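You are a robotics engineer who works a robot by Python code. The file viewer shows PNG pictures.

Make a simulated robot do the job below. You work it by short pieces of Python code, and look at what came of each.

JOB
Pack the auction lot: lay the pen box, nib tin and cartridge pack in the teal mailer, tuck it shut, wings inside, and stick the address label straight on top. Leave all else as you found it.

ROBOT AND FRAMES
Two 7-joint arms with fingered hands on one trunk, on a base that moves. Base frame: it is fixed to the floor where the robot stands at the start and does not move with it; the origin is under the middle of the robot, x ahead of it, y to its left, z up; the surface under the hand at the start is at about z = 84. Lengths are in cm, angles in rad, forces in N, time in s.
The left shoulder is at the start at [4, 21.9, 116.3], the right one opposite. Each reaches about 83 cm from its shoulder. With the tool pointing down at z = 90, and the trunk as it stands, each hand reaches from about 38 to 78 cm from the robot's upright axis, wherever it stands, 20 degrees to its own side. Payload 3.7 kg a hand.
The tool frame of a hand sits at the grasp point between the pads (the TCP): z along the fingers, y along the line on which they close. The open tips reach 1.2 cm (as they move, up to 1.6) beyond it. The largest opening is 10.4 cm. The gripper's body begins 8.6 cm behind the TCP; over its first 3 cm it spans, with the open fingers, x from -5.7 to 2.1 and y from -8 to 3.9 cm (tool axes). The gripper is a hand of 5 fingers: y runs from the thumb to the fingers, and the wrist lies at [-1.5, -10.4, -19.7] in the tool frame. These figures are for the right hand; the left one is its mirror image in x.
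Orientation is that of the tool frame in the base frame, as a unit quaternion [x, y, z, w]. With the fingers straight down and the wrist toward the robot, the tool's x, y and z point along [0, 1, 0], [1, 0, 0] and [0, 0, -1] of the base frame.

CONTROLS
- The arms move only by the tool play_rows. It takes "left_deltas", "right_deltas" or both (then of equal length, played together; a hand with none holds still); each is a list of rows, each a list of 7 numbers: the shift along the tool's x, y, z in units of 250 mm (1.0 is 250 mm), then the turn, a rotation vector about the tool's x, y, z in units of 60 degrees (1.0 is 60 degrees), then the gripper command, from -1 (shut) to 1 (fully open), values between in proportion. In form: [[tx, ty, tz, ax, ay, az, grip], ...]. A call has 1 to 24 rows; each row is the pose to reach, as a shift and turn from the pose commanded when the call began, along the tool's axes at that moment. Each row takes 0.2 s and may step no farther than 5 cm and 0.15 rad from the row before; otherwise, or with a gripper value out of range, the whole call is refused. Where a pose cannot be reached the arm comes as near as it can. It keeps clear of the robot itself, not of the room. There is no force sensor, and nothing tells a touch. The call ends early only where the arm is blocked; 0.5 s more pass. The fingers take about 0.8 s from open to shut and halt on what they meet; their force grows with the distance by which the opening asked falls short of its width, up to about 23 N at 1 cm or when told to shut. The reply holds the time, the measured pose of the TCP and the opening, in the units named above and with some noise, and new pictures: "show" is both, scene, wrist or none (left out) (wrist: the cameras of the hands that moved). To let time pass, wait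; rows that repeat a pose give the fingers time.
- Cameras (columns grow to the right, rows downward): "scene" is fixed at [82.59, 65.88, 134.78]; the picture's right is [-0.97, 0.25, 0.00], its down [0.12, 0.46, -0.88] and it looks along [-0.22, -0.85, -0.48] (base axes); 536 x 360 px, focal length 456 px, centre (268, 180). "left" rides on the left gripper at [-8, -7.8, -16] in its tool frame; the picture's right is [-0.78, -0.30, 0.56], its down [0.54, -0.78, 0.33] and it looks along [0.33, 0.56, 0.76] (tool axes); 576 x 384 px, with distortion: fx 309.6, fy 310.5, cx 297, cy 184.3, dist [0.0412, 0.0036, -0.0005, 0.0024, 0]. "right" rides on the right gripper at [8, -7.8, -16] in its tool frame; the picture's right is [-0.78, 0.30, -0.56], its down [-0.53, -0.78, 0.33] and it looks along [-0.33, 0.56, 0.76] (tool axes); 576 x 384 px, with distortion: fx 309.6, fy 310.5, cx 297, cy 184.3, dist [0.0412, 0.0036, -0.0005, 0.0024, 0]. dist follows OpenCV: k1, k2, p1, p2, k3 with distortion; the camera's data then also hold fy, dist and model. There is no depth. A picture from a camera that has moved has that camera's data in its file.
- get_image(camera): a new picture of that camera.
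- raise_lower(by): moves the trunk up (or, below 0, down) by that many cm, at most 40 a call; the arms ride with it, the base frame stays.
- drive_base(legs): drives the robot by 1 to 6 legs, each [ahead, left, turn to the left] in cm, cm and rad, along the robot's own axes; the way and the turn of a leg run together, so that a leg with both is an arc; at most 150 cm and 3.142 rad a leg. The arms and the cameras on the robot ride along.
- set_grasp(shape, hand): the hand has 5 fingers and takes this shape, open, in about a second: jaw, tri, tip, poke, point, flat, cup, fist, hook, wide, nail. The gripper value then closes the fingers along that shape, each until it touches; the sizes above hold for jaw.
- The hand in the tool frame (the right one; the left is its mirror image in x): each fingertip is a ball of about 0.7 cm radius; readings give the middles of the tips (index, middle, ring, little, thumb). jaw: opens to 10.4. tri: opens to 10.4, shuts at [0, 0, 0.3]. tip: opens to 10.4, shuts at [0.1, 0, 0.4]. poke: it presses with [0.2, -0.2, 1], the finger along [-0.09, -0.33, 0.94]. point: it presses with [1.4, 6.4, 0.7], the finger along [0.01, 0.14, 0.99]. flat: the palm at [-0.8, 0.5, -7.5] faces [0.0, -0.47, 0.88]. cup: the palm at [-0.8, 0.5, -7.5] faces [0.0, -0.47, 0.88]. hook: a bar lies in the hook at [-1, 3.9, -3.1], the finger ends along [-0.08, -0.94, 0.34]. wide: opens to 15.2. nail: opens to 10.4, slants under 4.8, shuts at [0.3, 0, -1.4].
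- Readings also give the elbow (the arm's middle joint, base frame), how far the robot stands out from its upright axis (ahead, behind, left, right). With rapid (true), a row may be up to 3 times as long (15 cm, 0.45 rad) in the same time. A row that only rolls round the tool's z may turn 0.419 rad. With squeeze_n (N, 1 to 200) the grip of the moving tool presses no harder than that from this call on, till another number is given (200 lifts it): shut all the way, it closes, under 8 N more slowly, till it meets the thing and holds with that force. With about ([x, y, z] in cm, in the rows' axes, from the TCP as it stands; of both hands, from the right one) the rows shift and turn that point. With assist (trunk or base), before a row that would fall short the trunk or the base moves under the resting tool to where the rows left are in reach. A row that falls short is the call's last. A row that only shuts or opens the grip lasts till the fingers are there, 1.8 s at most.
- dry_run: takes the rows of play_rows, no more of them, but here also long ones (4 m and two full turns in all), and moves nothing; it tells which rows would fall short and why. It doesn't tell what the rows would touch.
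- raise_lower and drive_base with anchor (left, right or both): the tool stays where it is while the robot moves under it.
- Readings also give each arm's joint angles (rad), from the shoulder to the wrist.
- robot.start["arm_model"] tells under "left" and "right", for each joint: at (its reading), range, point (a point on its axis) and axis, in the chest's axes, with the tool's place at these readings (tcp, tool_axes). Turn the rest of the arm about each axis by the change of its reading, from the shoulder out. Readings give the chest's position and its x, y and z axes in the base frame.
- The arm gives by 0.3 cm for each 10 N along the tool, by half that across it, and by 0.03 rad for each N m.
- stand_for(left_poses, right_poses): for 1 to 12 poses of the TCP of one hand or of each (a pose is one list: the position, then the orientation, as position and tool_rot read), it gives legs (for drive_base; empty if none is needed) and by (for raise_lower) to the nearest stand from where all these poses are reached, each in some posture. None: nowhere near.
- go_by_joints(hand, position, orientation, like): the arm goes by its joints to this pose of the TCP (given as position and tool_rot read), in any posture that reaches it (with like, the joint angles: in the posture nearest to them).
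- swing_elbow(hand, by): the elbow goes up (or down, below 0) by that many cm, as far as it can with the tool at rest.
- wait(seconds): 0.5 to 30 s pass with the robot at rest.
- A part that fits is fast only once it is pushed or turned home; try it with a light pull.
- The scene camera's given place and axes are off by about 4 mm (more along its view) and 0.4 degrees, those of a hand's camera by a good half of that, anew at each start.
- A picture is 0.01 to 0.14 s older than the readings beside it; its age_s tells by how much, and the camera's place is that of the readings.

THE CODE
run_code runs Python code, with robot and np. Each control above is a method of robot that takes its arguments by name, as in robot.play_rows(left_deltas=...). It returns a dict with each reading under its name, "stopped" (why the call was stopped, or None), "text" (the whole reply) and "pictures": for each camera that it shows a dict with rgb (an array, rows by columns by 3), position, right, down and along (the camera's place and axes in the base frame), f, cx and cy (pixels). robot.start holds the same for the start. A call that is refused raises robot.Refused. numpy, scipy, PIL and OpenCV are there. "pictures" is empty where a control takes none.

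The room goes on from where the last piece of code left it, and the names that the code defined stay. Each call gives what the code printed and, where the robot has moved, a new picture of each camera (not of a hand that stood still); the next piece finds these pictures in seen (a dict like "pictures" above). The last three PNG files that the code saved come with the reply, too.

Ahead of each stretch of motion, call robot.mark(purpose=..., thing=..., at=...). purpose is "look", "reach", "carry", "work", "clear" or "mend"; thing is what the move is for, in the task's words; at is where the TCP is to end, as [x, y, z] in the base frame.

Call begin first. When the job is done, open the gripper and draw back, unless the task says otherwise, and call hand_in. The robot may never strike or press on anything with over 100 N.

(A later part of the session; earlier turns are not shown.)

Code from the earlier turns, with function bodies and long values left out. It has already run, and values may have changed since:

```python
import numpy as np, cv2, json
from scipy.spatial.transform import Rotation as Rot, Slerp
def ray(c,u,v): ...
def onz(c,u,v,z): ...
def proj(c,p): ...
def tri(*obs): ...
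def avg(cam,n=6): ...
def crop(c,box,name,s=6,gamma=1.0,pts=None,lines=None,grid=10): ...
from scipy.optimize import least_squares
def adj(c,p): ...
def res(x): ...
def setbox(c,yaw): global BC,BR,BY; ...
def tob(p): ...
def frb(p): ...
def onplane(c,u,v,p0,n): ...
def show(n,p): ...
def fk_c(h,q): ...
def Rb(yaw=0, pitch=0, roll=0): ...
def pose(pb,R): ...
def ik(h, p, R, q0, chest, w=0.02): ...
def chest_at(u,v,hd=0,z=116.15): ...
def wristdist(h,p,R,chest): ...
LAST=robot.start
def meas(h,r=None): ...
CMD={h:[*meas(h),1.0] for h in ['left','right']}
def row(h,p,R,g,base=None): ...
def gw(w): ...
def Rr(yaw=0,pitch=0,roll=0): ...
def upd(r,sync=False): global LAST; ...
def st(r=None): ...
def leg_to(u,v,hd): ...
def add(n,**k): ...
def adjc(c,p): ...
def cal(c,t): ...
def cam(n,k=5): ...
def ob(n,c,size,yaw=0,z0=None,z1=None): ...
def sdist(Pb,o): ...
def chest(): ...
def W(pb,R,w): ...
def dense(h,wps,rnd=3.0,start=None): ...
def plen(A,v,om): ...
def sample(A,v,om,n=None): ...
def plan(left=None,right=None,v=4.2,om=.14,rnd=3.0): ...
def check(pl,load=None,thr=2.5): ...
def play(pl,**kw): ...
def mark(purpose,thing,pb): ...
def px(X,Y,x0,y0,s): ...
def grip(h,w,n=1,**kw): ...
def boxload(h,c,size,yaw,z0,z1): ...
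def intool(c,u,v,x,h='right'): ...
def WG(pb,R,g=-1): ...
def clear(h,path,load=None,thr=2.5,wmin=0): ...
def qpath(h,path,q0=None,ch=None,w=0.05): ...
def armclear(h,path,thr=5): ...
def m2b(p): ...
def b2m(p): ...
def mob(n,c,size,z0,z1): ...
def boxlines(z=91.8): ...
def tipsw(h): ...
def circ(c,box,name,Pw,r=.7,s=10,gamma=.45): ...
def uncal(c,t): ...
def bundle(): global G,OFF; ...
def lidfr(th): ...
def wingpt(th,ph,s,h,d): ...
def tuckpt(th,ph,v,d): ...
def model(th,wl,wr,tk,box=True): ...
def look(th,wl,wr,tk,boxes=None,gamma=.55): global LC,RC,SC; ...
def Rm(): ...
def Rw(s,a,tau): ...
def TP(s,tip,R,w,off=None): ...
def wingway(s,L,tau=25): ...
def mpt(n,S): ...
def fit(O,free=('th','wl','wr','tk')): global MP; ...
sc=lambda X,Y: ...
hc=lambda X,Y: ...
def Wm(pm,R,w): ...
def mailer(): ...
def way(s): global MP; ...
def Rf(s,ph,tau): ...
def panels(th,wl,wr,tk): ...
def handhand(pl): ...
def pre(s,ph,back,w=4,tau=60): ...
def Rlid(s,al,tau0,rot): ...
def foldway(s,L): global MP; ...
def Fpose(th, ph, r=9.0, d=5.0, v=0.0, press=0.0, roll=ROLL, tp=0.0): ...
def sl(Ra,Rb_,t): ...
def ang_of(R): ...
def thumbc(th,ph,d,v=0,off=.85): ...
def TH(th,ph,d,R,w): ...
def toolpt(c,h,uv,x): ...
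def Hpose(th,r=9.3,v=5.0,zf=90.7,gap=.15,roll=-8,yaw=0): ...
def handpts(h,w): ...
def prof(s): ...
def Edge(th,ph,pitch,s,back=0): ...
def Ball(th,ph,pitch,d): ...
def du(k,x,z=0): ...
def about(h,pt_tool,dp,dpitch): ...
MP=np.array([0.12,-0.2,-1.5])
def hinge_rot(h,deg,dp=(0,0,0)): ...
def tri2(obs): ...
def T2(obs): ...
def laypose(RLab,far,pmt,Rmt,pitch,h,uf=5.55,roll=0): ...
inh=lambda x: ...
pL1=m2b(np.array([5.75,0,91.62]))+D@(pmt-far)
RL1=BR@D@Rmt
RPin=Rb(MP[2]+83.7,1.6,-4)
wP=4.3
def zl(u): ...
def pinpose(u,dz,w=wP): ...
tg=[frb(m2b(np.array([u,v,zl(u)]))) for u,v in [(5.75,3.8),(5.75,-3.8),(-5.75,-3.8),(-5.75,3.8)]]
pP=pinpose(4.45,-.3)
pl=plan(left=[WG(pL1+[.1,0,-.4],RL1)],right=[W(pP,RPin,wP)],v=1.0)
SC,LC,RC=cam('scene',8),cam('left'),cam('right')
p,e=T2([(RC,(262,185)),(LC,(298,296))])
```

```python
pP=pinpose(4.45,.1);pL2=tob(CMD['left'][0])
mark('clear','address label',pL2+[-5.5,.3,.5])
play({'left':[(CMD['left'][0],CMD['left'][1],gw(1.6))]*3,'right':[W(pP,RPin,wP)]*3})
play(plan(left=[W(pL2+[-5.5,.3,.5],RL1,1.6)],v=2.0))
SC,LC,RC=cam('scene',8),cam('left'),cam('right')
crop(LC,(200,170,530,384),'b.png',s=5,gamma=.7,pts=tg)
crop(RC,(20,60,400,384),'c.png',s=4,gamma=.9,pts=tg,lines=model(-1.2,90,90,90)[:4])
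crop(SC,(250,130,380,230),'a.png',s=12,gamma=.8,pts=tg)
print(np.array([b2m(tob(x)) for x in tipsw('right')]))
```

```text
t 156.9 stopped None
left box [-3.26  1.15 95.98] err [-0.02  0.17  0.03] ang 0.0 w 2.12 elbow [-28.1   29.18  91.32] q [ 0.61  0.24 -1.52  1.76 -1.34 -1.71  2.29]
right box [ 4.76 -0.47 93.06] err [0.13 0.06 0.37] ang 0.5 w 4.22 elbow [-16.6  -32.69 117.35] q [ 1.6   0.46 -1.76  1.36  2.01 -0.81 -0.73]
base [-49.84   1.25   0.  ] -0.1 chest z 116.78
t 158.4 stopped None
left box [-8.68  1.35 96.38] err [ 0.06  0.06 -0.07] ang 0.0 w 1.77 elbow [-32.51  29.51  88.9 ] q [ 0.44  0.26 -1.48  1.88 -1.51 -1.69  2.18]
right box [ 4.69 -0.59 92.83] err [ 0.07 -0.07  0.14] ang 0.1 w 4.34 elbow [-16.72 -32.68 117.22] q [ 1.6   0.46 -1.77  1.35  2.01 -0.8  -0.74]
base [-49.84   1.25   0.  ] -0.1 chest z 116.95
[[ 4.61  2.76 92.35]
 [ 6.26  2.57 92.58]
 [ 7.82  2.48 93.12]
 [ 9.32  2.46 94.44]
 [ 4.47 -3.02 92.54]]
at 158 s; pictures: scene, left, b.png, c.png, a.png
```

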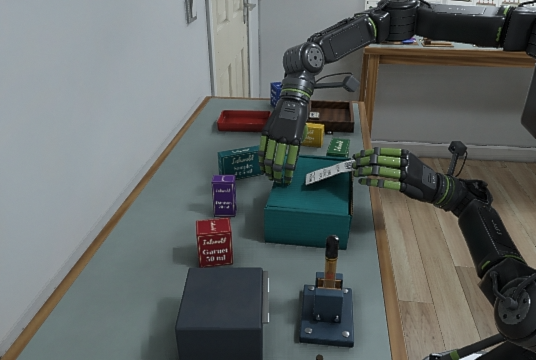

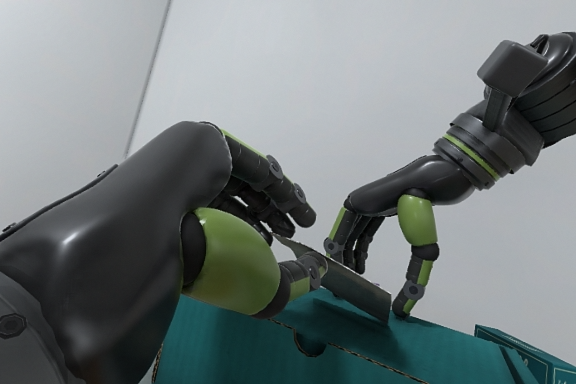

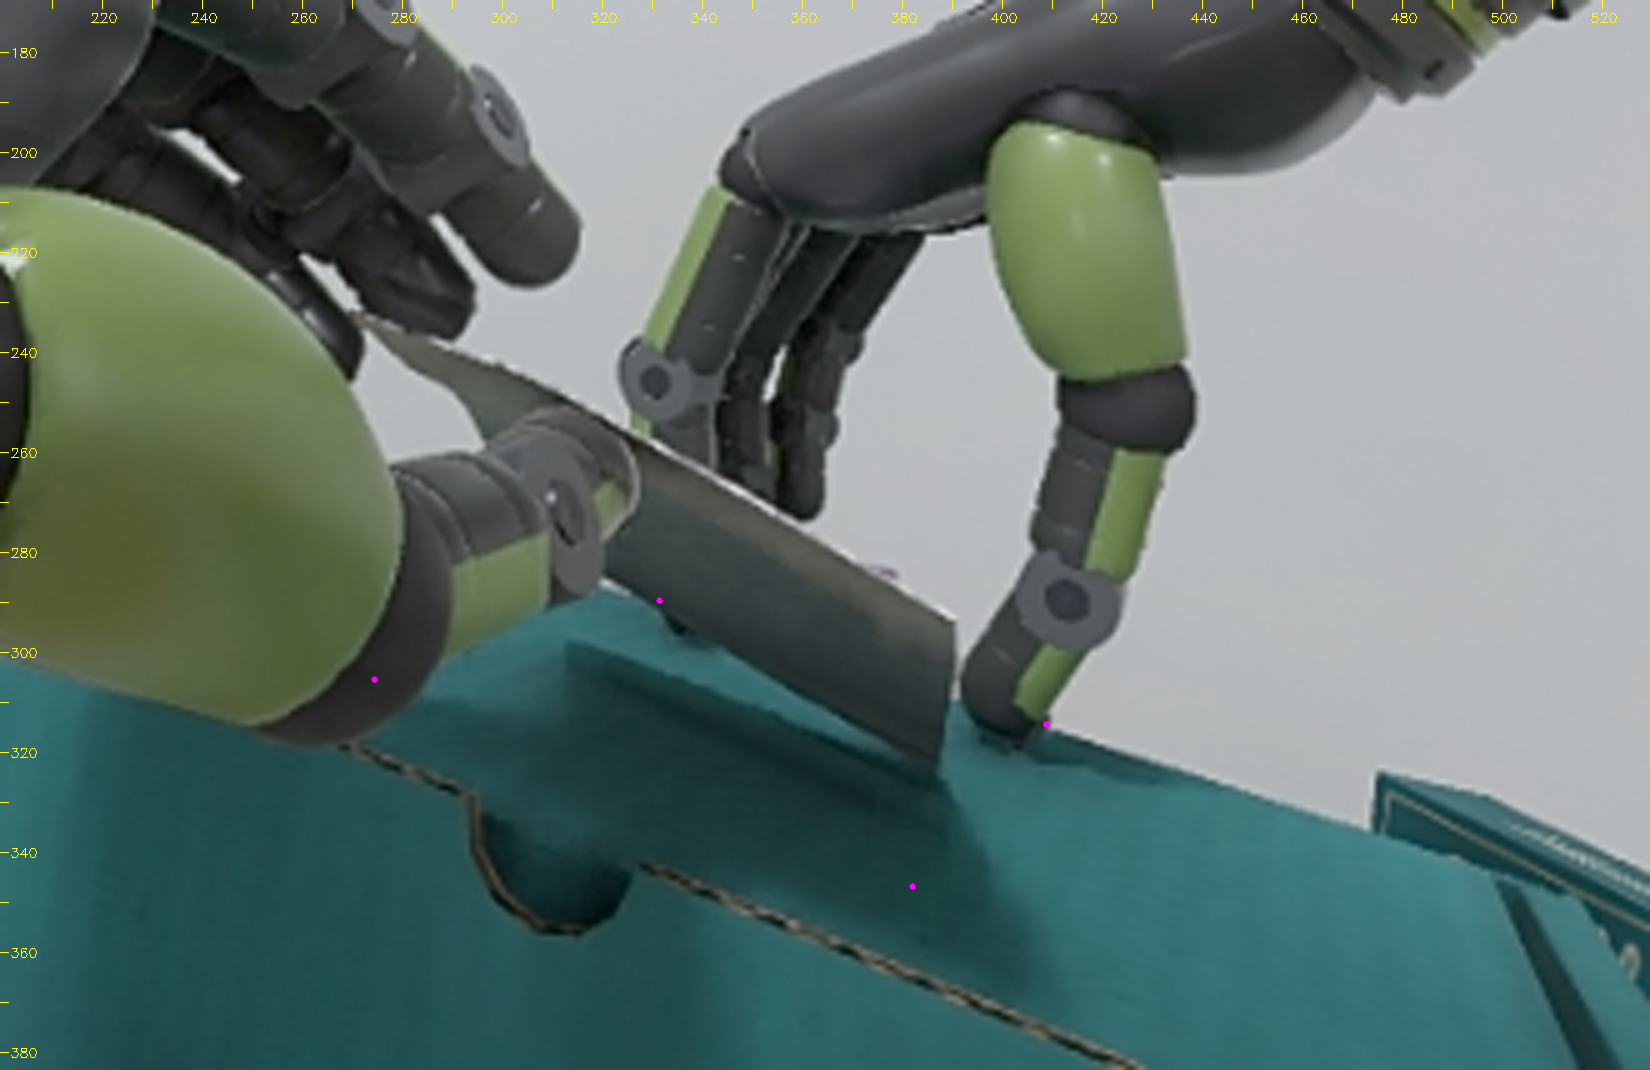

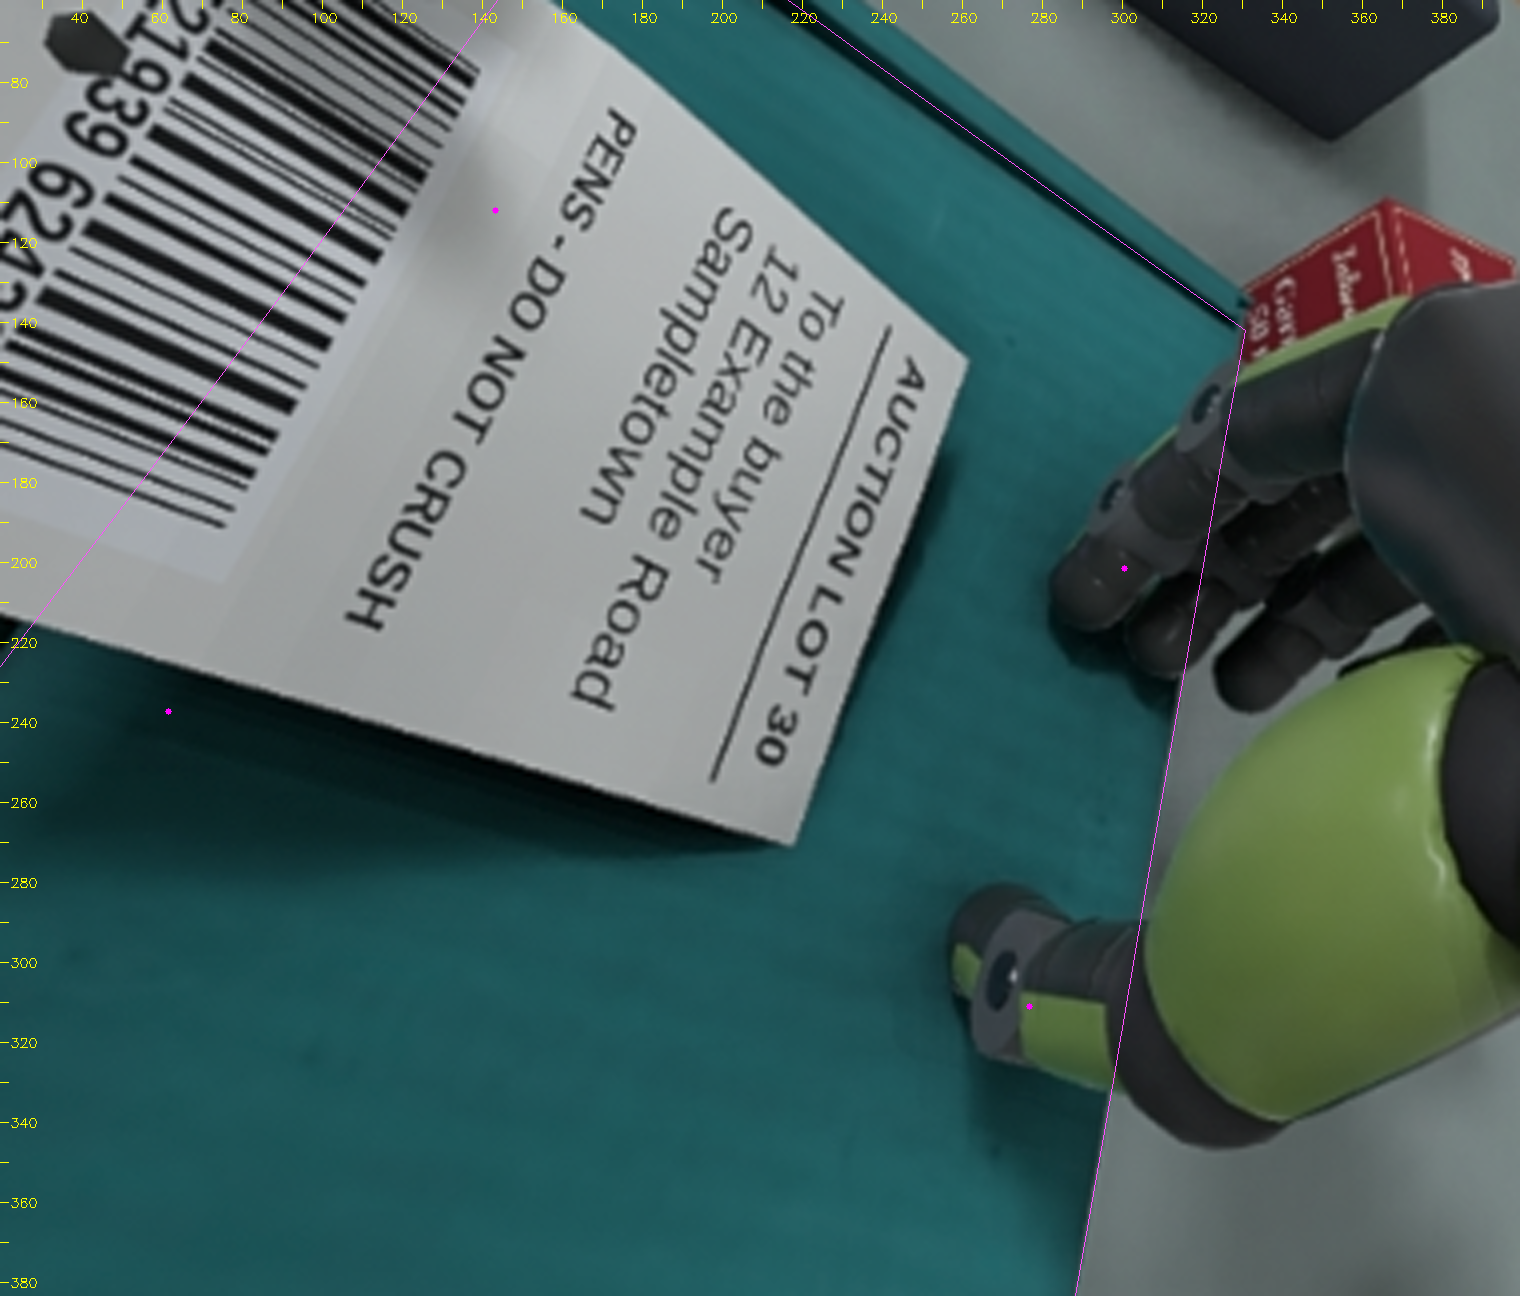

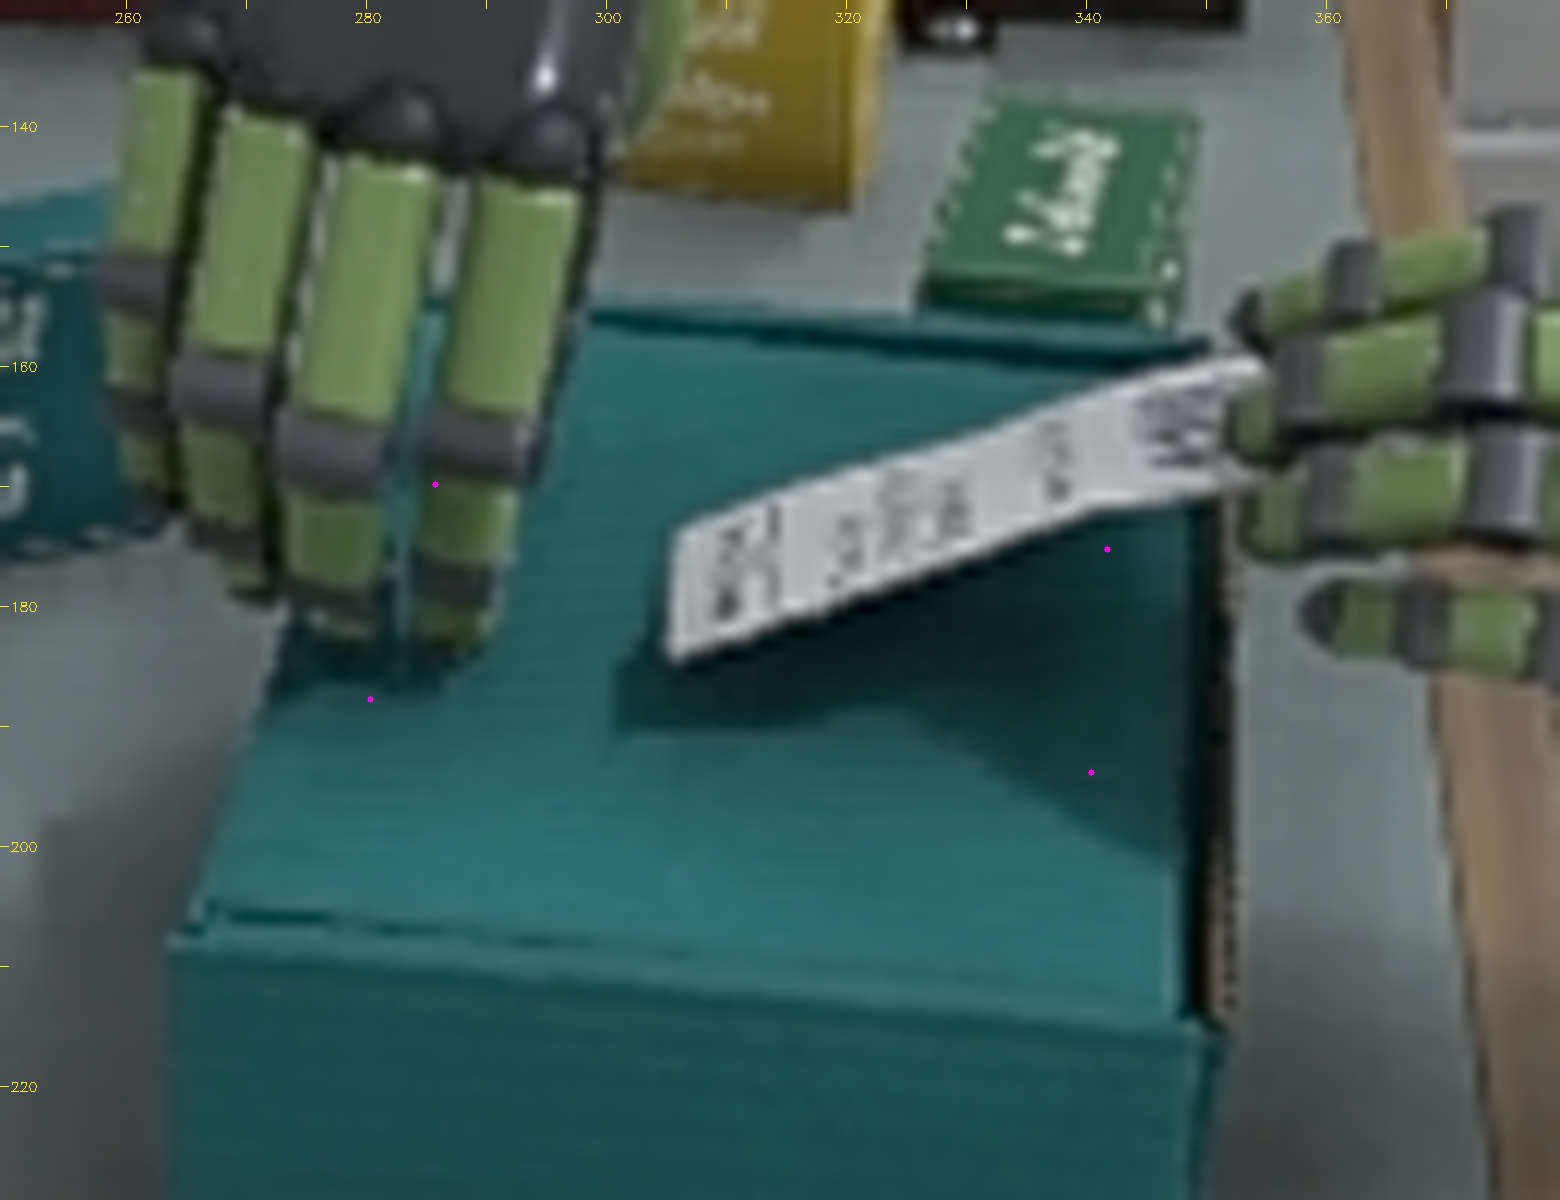

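```python
bl,e1=T2([(SC,(305.3,184.3)),(RC,(261.5,149))])
br,e2=T2([(SC,(305.7,173.5)),(LC,(387,324)),(RC,(218,271))])
fr,e3=T2([(SC,(355,159.5)),(LC,(391,294))])
print(b2m(bl),e1,b2m(br),e2,b2m(fr),e3,np.linalg.norm(bl-br),np.linalg.norm(fr-br))
print(np.array([b2m(tob(x)) for x in tipsw('left')]));print(np.array(LAST['left_fingertips']))
print((BR.T@meas('left')[1]).round(2))
for nm,uv,x in [('IP',(313,273),-.9),('tip',(318,262),0),('MP',(270,290),-.3)]: print(nm,toolpt(LC,'left',uv,x))
crop(RC,(0,0,300,300),'c.png',s=5,gamma=.8)
crop(SC,(290,140,400,205),'a.png',s=14,gamma=.7)
```

```text
[ 0.89  4.63 93.34] [0.01, 0.01] [ 1.48 -2.85 91.41] [0.25, 0.25, 0.03] [-8.12 -4.26 94.86] [0.09, 0.09] 7.7448485725858305 10.29239225299666
[[-7.95  1.78 97.89]
 [-7.85  3.09 96.8 ]
 [-8.15  4.37 95.84]
 [-9.24  5.97 95.24]
 [-8.67  0.26 95.18]]
[[-0.58  1.54  0.42]
 [ 1.12  1.52  0.41]
 [ 2.7   1.52  0.  ]
 [ 4.24  1.84 -1.28]
 [-0.09 -1.61  0.24]]
[[ 0.09  0.21  0.97]
 [ 0.77  0.61 -0.2 ]
 [-0.63  0.77 -0.1 ]]
IP [-0.9  -2.72 -1.69]
tip [ 0.   -1.23  1.19]
MP [-0.3  -3.6  -4.86]
at 158 s; pictures: c.png, a.png
```

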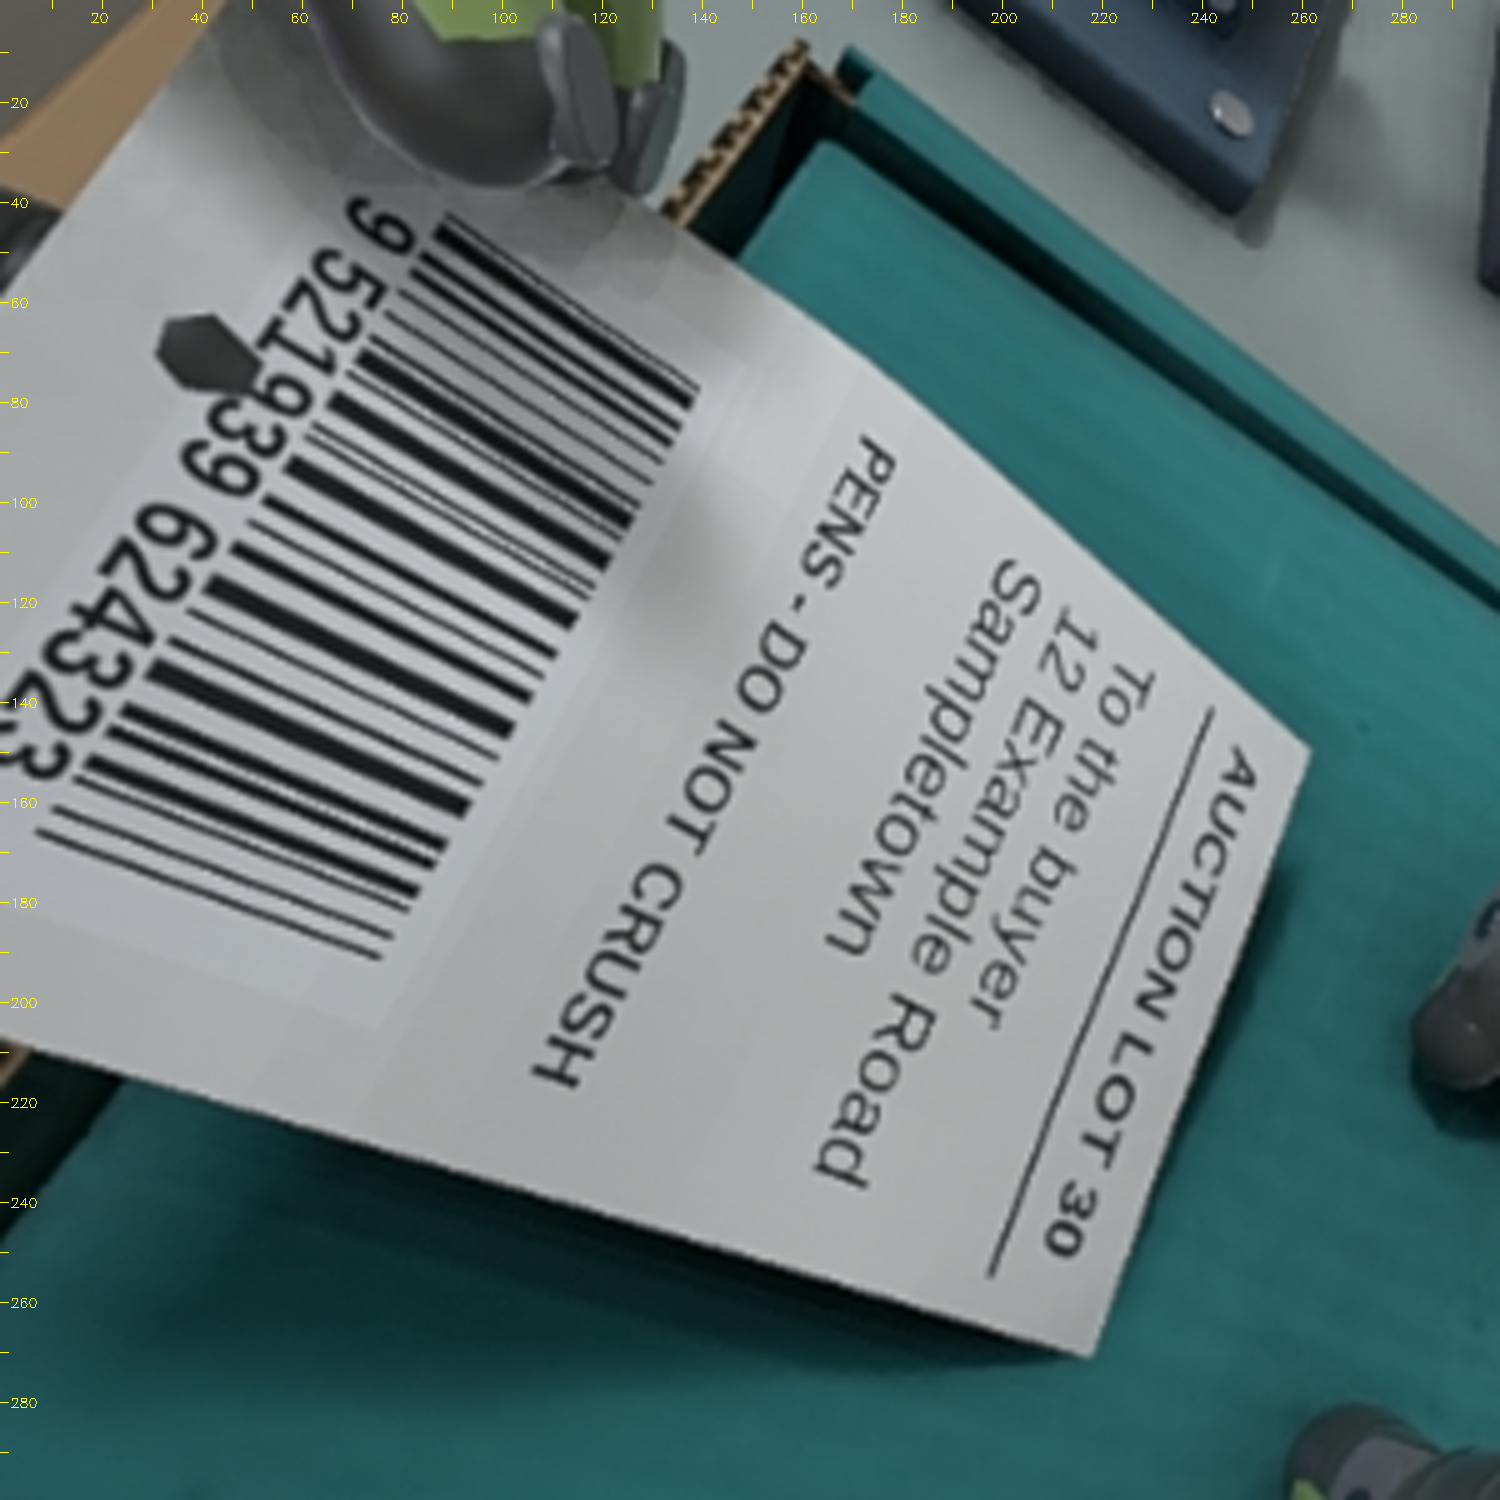

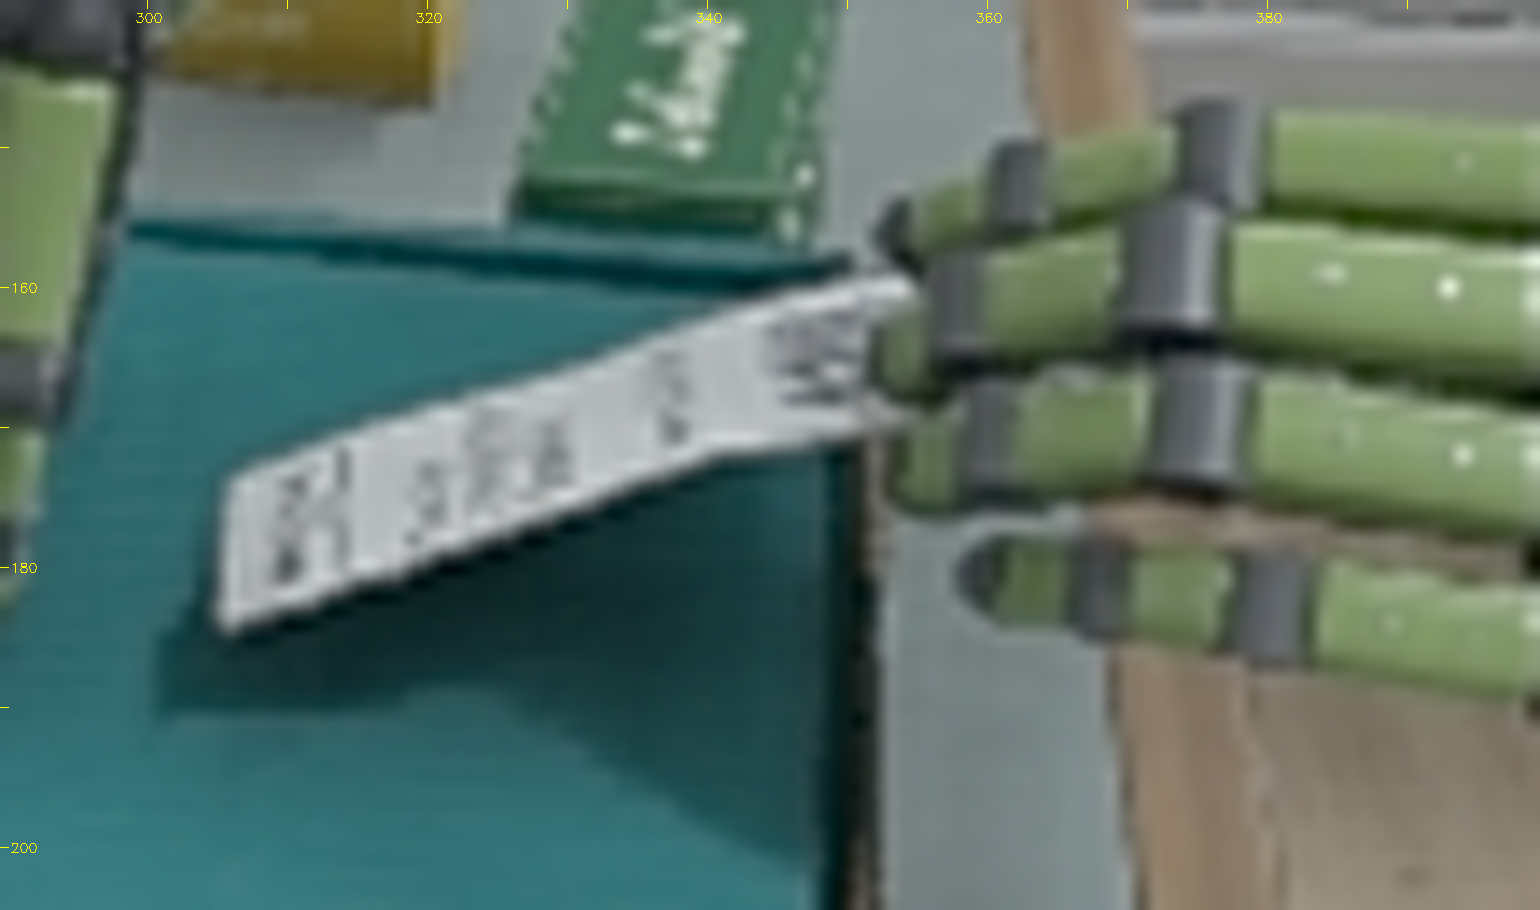

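```python
def fitlab(pts,lines,x0):
    # label frame: origin far-edge centre, x toward far edge, y left; mailer-frame pose (u,v,z,yaw,pitch,roll)
    def P_(x,q): return frb(m2b(x[:3]+Rot.from_euler('ZYX',x[3:],degrees=True).as_matrix()@np.array(q,float)))
    def f(x):
        r=[]
        for c,q,uv,wt in pts: r+=list((proj(c,[P_(x,q)])[0]-uv)*wt)
        for c,qa,qb,uv,wt in lines:
            a,b=proj(c,[P_(x,qa),P_(x,qb)]);d=(b-a)/np.linalg.norm(b-a);e=np.array(uv)-a;r.append((d[0]*e[1]-d[1]*e[0])*wt)
        return np.array(r)
    s=least_squares(f,x0,loss='soft_l1');print(s.x.round(2),'res',s.fun.round(1));return s.x
FLc,FRc=(0,3.8,0),(0,-3.8,0);ML,MR=(-6.5,3.8,0),(-6.5,-3.8,0)
x=fitlab([(RC,FLc,(261.5,149),1),(RC,FRc,(218,271),1),(SC,FLc,(305.3,184.3),1),(SC,FRc,(305.7,173.5),1),(LC,FRc,(387,324),.3)],
 [(RC,FLc,ML,(180,77.5),1),(RC,FRc,MR,(90,233.7),1),(SC,FLc,ML,(338,172.3),1),(SC,FRc,MR,(338,161.7),1)],[1,1,92.5,5,18,12])
Rz_=Rot.from_euler('z',MP[2],degrees=True).as_matrix()
RLab=Rz_@Rot.from_euler('ZYX',x[3:],degrees=True).as_matrix();far=m2b(x[:3])
pm,Rm_=meas('left');pmt=tob(pm);Rmt=BR.T@Rm_
tipsT=np.array(LAST['left_fingertips']);print('tips in label frame',((pmt+tipsT@Rmt.T-far)@RLab).round(2))
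TH_=[(-.09,-1.61,.24,.6),(0,-2.72,-1.69,.95),(0,-3.2,-3.2,.95),(0,-3.8,-5.1,1.35),(4.24,1.84,-1.28,.6),(2.7,1.52,0,.6)]
def laypose2(pitch,tipz,tipu):
    RT=Rot.from_euler('ZYX',[MP[2],pitch,0],degrees=True).as_matrix();D=RT@RLab.T;R=D@Rmt
    tl=(pmt+Rmt@tipsT[4]-far)@RLab
    return m2b(np.array([tipu,tl[1],tipz]))-R@tipsT[4],BR@R
for pitch in (26,31,36):
    p,R=laypose2(pitch,92.95,-4.75);print(pitch,p,[(b2m(p+BR.T@R@np.array(t[:3]))-[0,0,t[3]]).round(1).tolist() for t in TH_])
    pl=plan(left=[W(p,R,1.6)]);print(qpath('left',pl['left'])[-1].round(2))
```

```text
[ 1.14  0.86 92.49 10.06 23.09 14.63] res [-0.2  0.8  0.2 -0.7  0.2 -0.3  0.5  0.5  0.5 -1.5  0.   0.   0.4 -0.3]
tips in label frame [[-10.2    2.81   0.84]
 [ -9.48   3.81  -0.32]
 [ -9.16   4.86  -1.53]
 [ -9.66   6.35  -2.82]
 [-10.04   0.75  -1.6 ]]
26 [-4.62  1.93 93.86] [[-4.7, 0.7, 92.4], [-6.9, 0.5, 91.4], [-8.5, 0.5, 91.2], [-10.4, 0.5, 90.6], [-4.9, 6.3, 91.1], [-3.9, 4.9, 92.0]]
[  0.45   0.25  -1.41   1.76  -1.38  -1.62   2.52   0.    41.89 -32.1   29.41  89.11]
31 [-4.54  1.93 93.84] [[-4.7, 0.7, 92.4], [-6.9, 0.5, 91.6], [-8.5, 0.5, 91.6], [-10.5, 0.5, 91.1], [-5.1, 6.3, 91.1], [-4.0, 4.9, 92.0]]
[  0.44   0.25  -1.38   1.83  -1.31  -1.61   2.43   0.    40.44 -32.34  29.46  88.99]
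36 [-4.46  1.93 93.82] [[-4.7, 0.7, 92.4], [-6.9, 0.5, 91.8], [-8.5, 0.5, 91.9], [-10.5, 0.5, 91.6], [-5.2, 6.3, 91.1], [-4.0, 4.9, 91.9]]
[  0.44   0.25  -1.34   1.89  -1.22  -1.6    2.35   0.    39.09 -32.49  29.34  88.9 ]
at 158 s; pictures: none, as the robot has not moved
```

```python
p1,R1=laypose(RLab,far,pmt,Rmt,23,.75,uf=5.65);print(p1,pmt,[(b2m(p1+BR.T@R1@np.array(t[:3]))-[0,0,t[3]]).round(1).tolist() for t in TH_])
def pin2(u,dz,w): return pinpose(u,dz+.1,w)
mid=lambda a,b,t:a+(b-a)*t
wl=[W(mid(pmt,p1,.3)+[0,0,.7],sl(CMD['left'][1],R1,.6),1.6),W(p1,R1,1.6)]
pl=plan(left=wl,right=[W(pin2(3.7,2.8,.5),RPin,.5)],v=1.4,om=.07,rnd=1.0)
n=len(pl['left']);r4=plan(right=[W(pin2(3.7,3.0,.5),RPin,.5)],v=1.8)['right'];pl['right']=r4+[r4[-1]]*(n-len(r4))
inh=lambda q: Rmt.T@(far+RLab@np.array(q)-pmt)
LOAD=np.array([[*inh(q),.05] for q in (FLc,FRc)])
for a,b in zip(pl['left'],pl['right']): print([b2m(tob(a[0]+a[1]@q[:3])).round(1).tolist() for q in LOAD],b2m(tob(b[0])).round(1),round((b[2]+1)*5.2,1))
check(pl,thr=1.5);handhand(pl)
```

```text
[-4.13  1.92 95.82] [-8.68  1.35 96.38] [[-4.2, 0.7, 94.3], [-6.3, 0.5, 93.3], [-7.9, 0.5, 93.0], [-9.8, 0.5, 92.3], [-4.3, 6.3, 93.0], [-3.4, 4.9, 94.0]]
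[[1.1, 4.4, 93.5], [1.6, -3.0, 91.9]] [ 4.6 -0.  93.3] 3.5
[[1.7, 4.2, 93.5], [2.0, -3.3, 92.3]] [ 4.3 -0.  94.4] 2.1
[[2.4, 4.0, 93.6], [2.6, -3.6, 92.8]] [ 4.1 -0.  95.3] 1.0
[[3.5, 3.9, 93.2], [3.6, -3.7, 92.8]] [ 4.  -0.  95.7] 0.5
[[4.6, 3.8, 92.8], [4.6, -3.8, 92.6]] [ 4.  -0.  95.7] 0.5
[[5.3, 3.8, 92.6], [5.3, -3.8, 92.5]] [ 4.  -0.  95.7] 0.5
[[5.7, 3.8, 92.4], [5.7, -3.8, 92.4]] [ 4.  -0.  95.7] 0.5
rows 7
left clear {'lid': (1.0, 6), 'front': (1.2, 6)}
right clear {'back': (1.0, 0), 'lid': (0.5, 0)}
every row is in reach
left 
hand-hand (np.float64(5.2), 6)
at 158 s; pictures: scene
```

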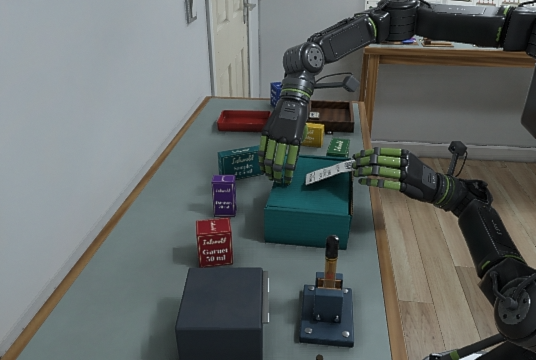

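```python
mark('mend','address label',p1);play(pl)
SC,LC,RC=cam('scene',8),cam('left'),cam('right')
pm,Rm_=meas('left');pr3=[pm+Rm_@q[:3] for q in LOAD]
crop(LC,(200,170,530,384),'b.png',s=5,gamma=.7,pts=pr3)
crop(RC,(40,80,400,384),'c.png',s=4,gamma=.9,pts=pr3,lines=model(-1.2,90,90,90)[:4])
crop(SC,(250,130,380,230),'a.png',s=12,gamma=.8,pts=pr3)
print(np.array([b2m(tob(x)) for x in tipsw('right')]))
```

```text
t 160.3 stopped None
left box [-4.05  2.   95.88] err [0.08 0.09 0.06] ang 0.4 w 1.8 elbow [-31.52  29.49  89.47] q [ 0.47  0.26 -1.39  1.78 -1.42 -1.62  2.51]
right box [ 3.97 -0.58 95.55] err [ 0.09 -0.08 -0.13] ang 0.3 w 0.57 elbow [-16.99 -33.15 118.86] q [ 1.65  0.48 -1.75  1.41  2.01 -0.83 -0.68]
base [-49.84   1.24   0.  ] -0.1 chest z 116.91
[[ 3.68  0.69 95.23]
 [ 5.37  0.62 95.37]
 [ 6.9   0.53 95.63]
 [ 8.44  0.57 97.17]
 [ 4.06 -0.83 95.34]]
at 160 s; pictures: scene, right, left, b.png, c.png, a.png
```

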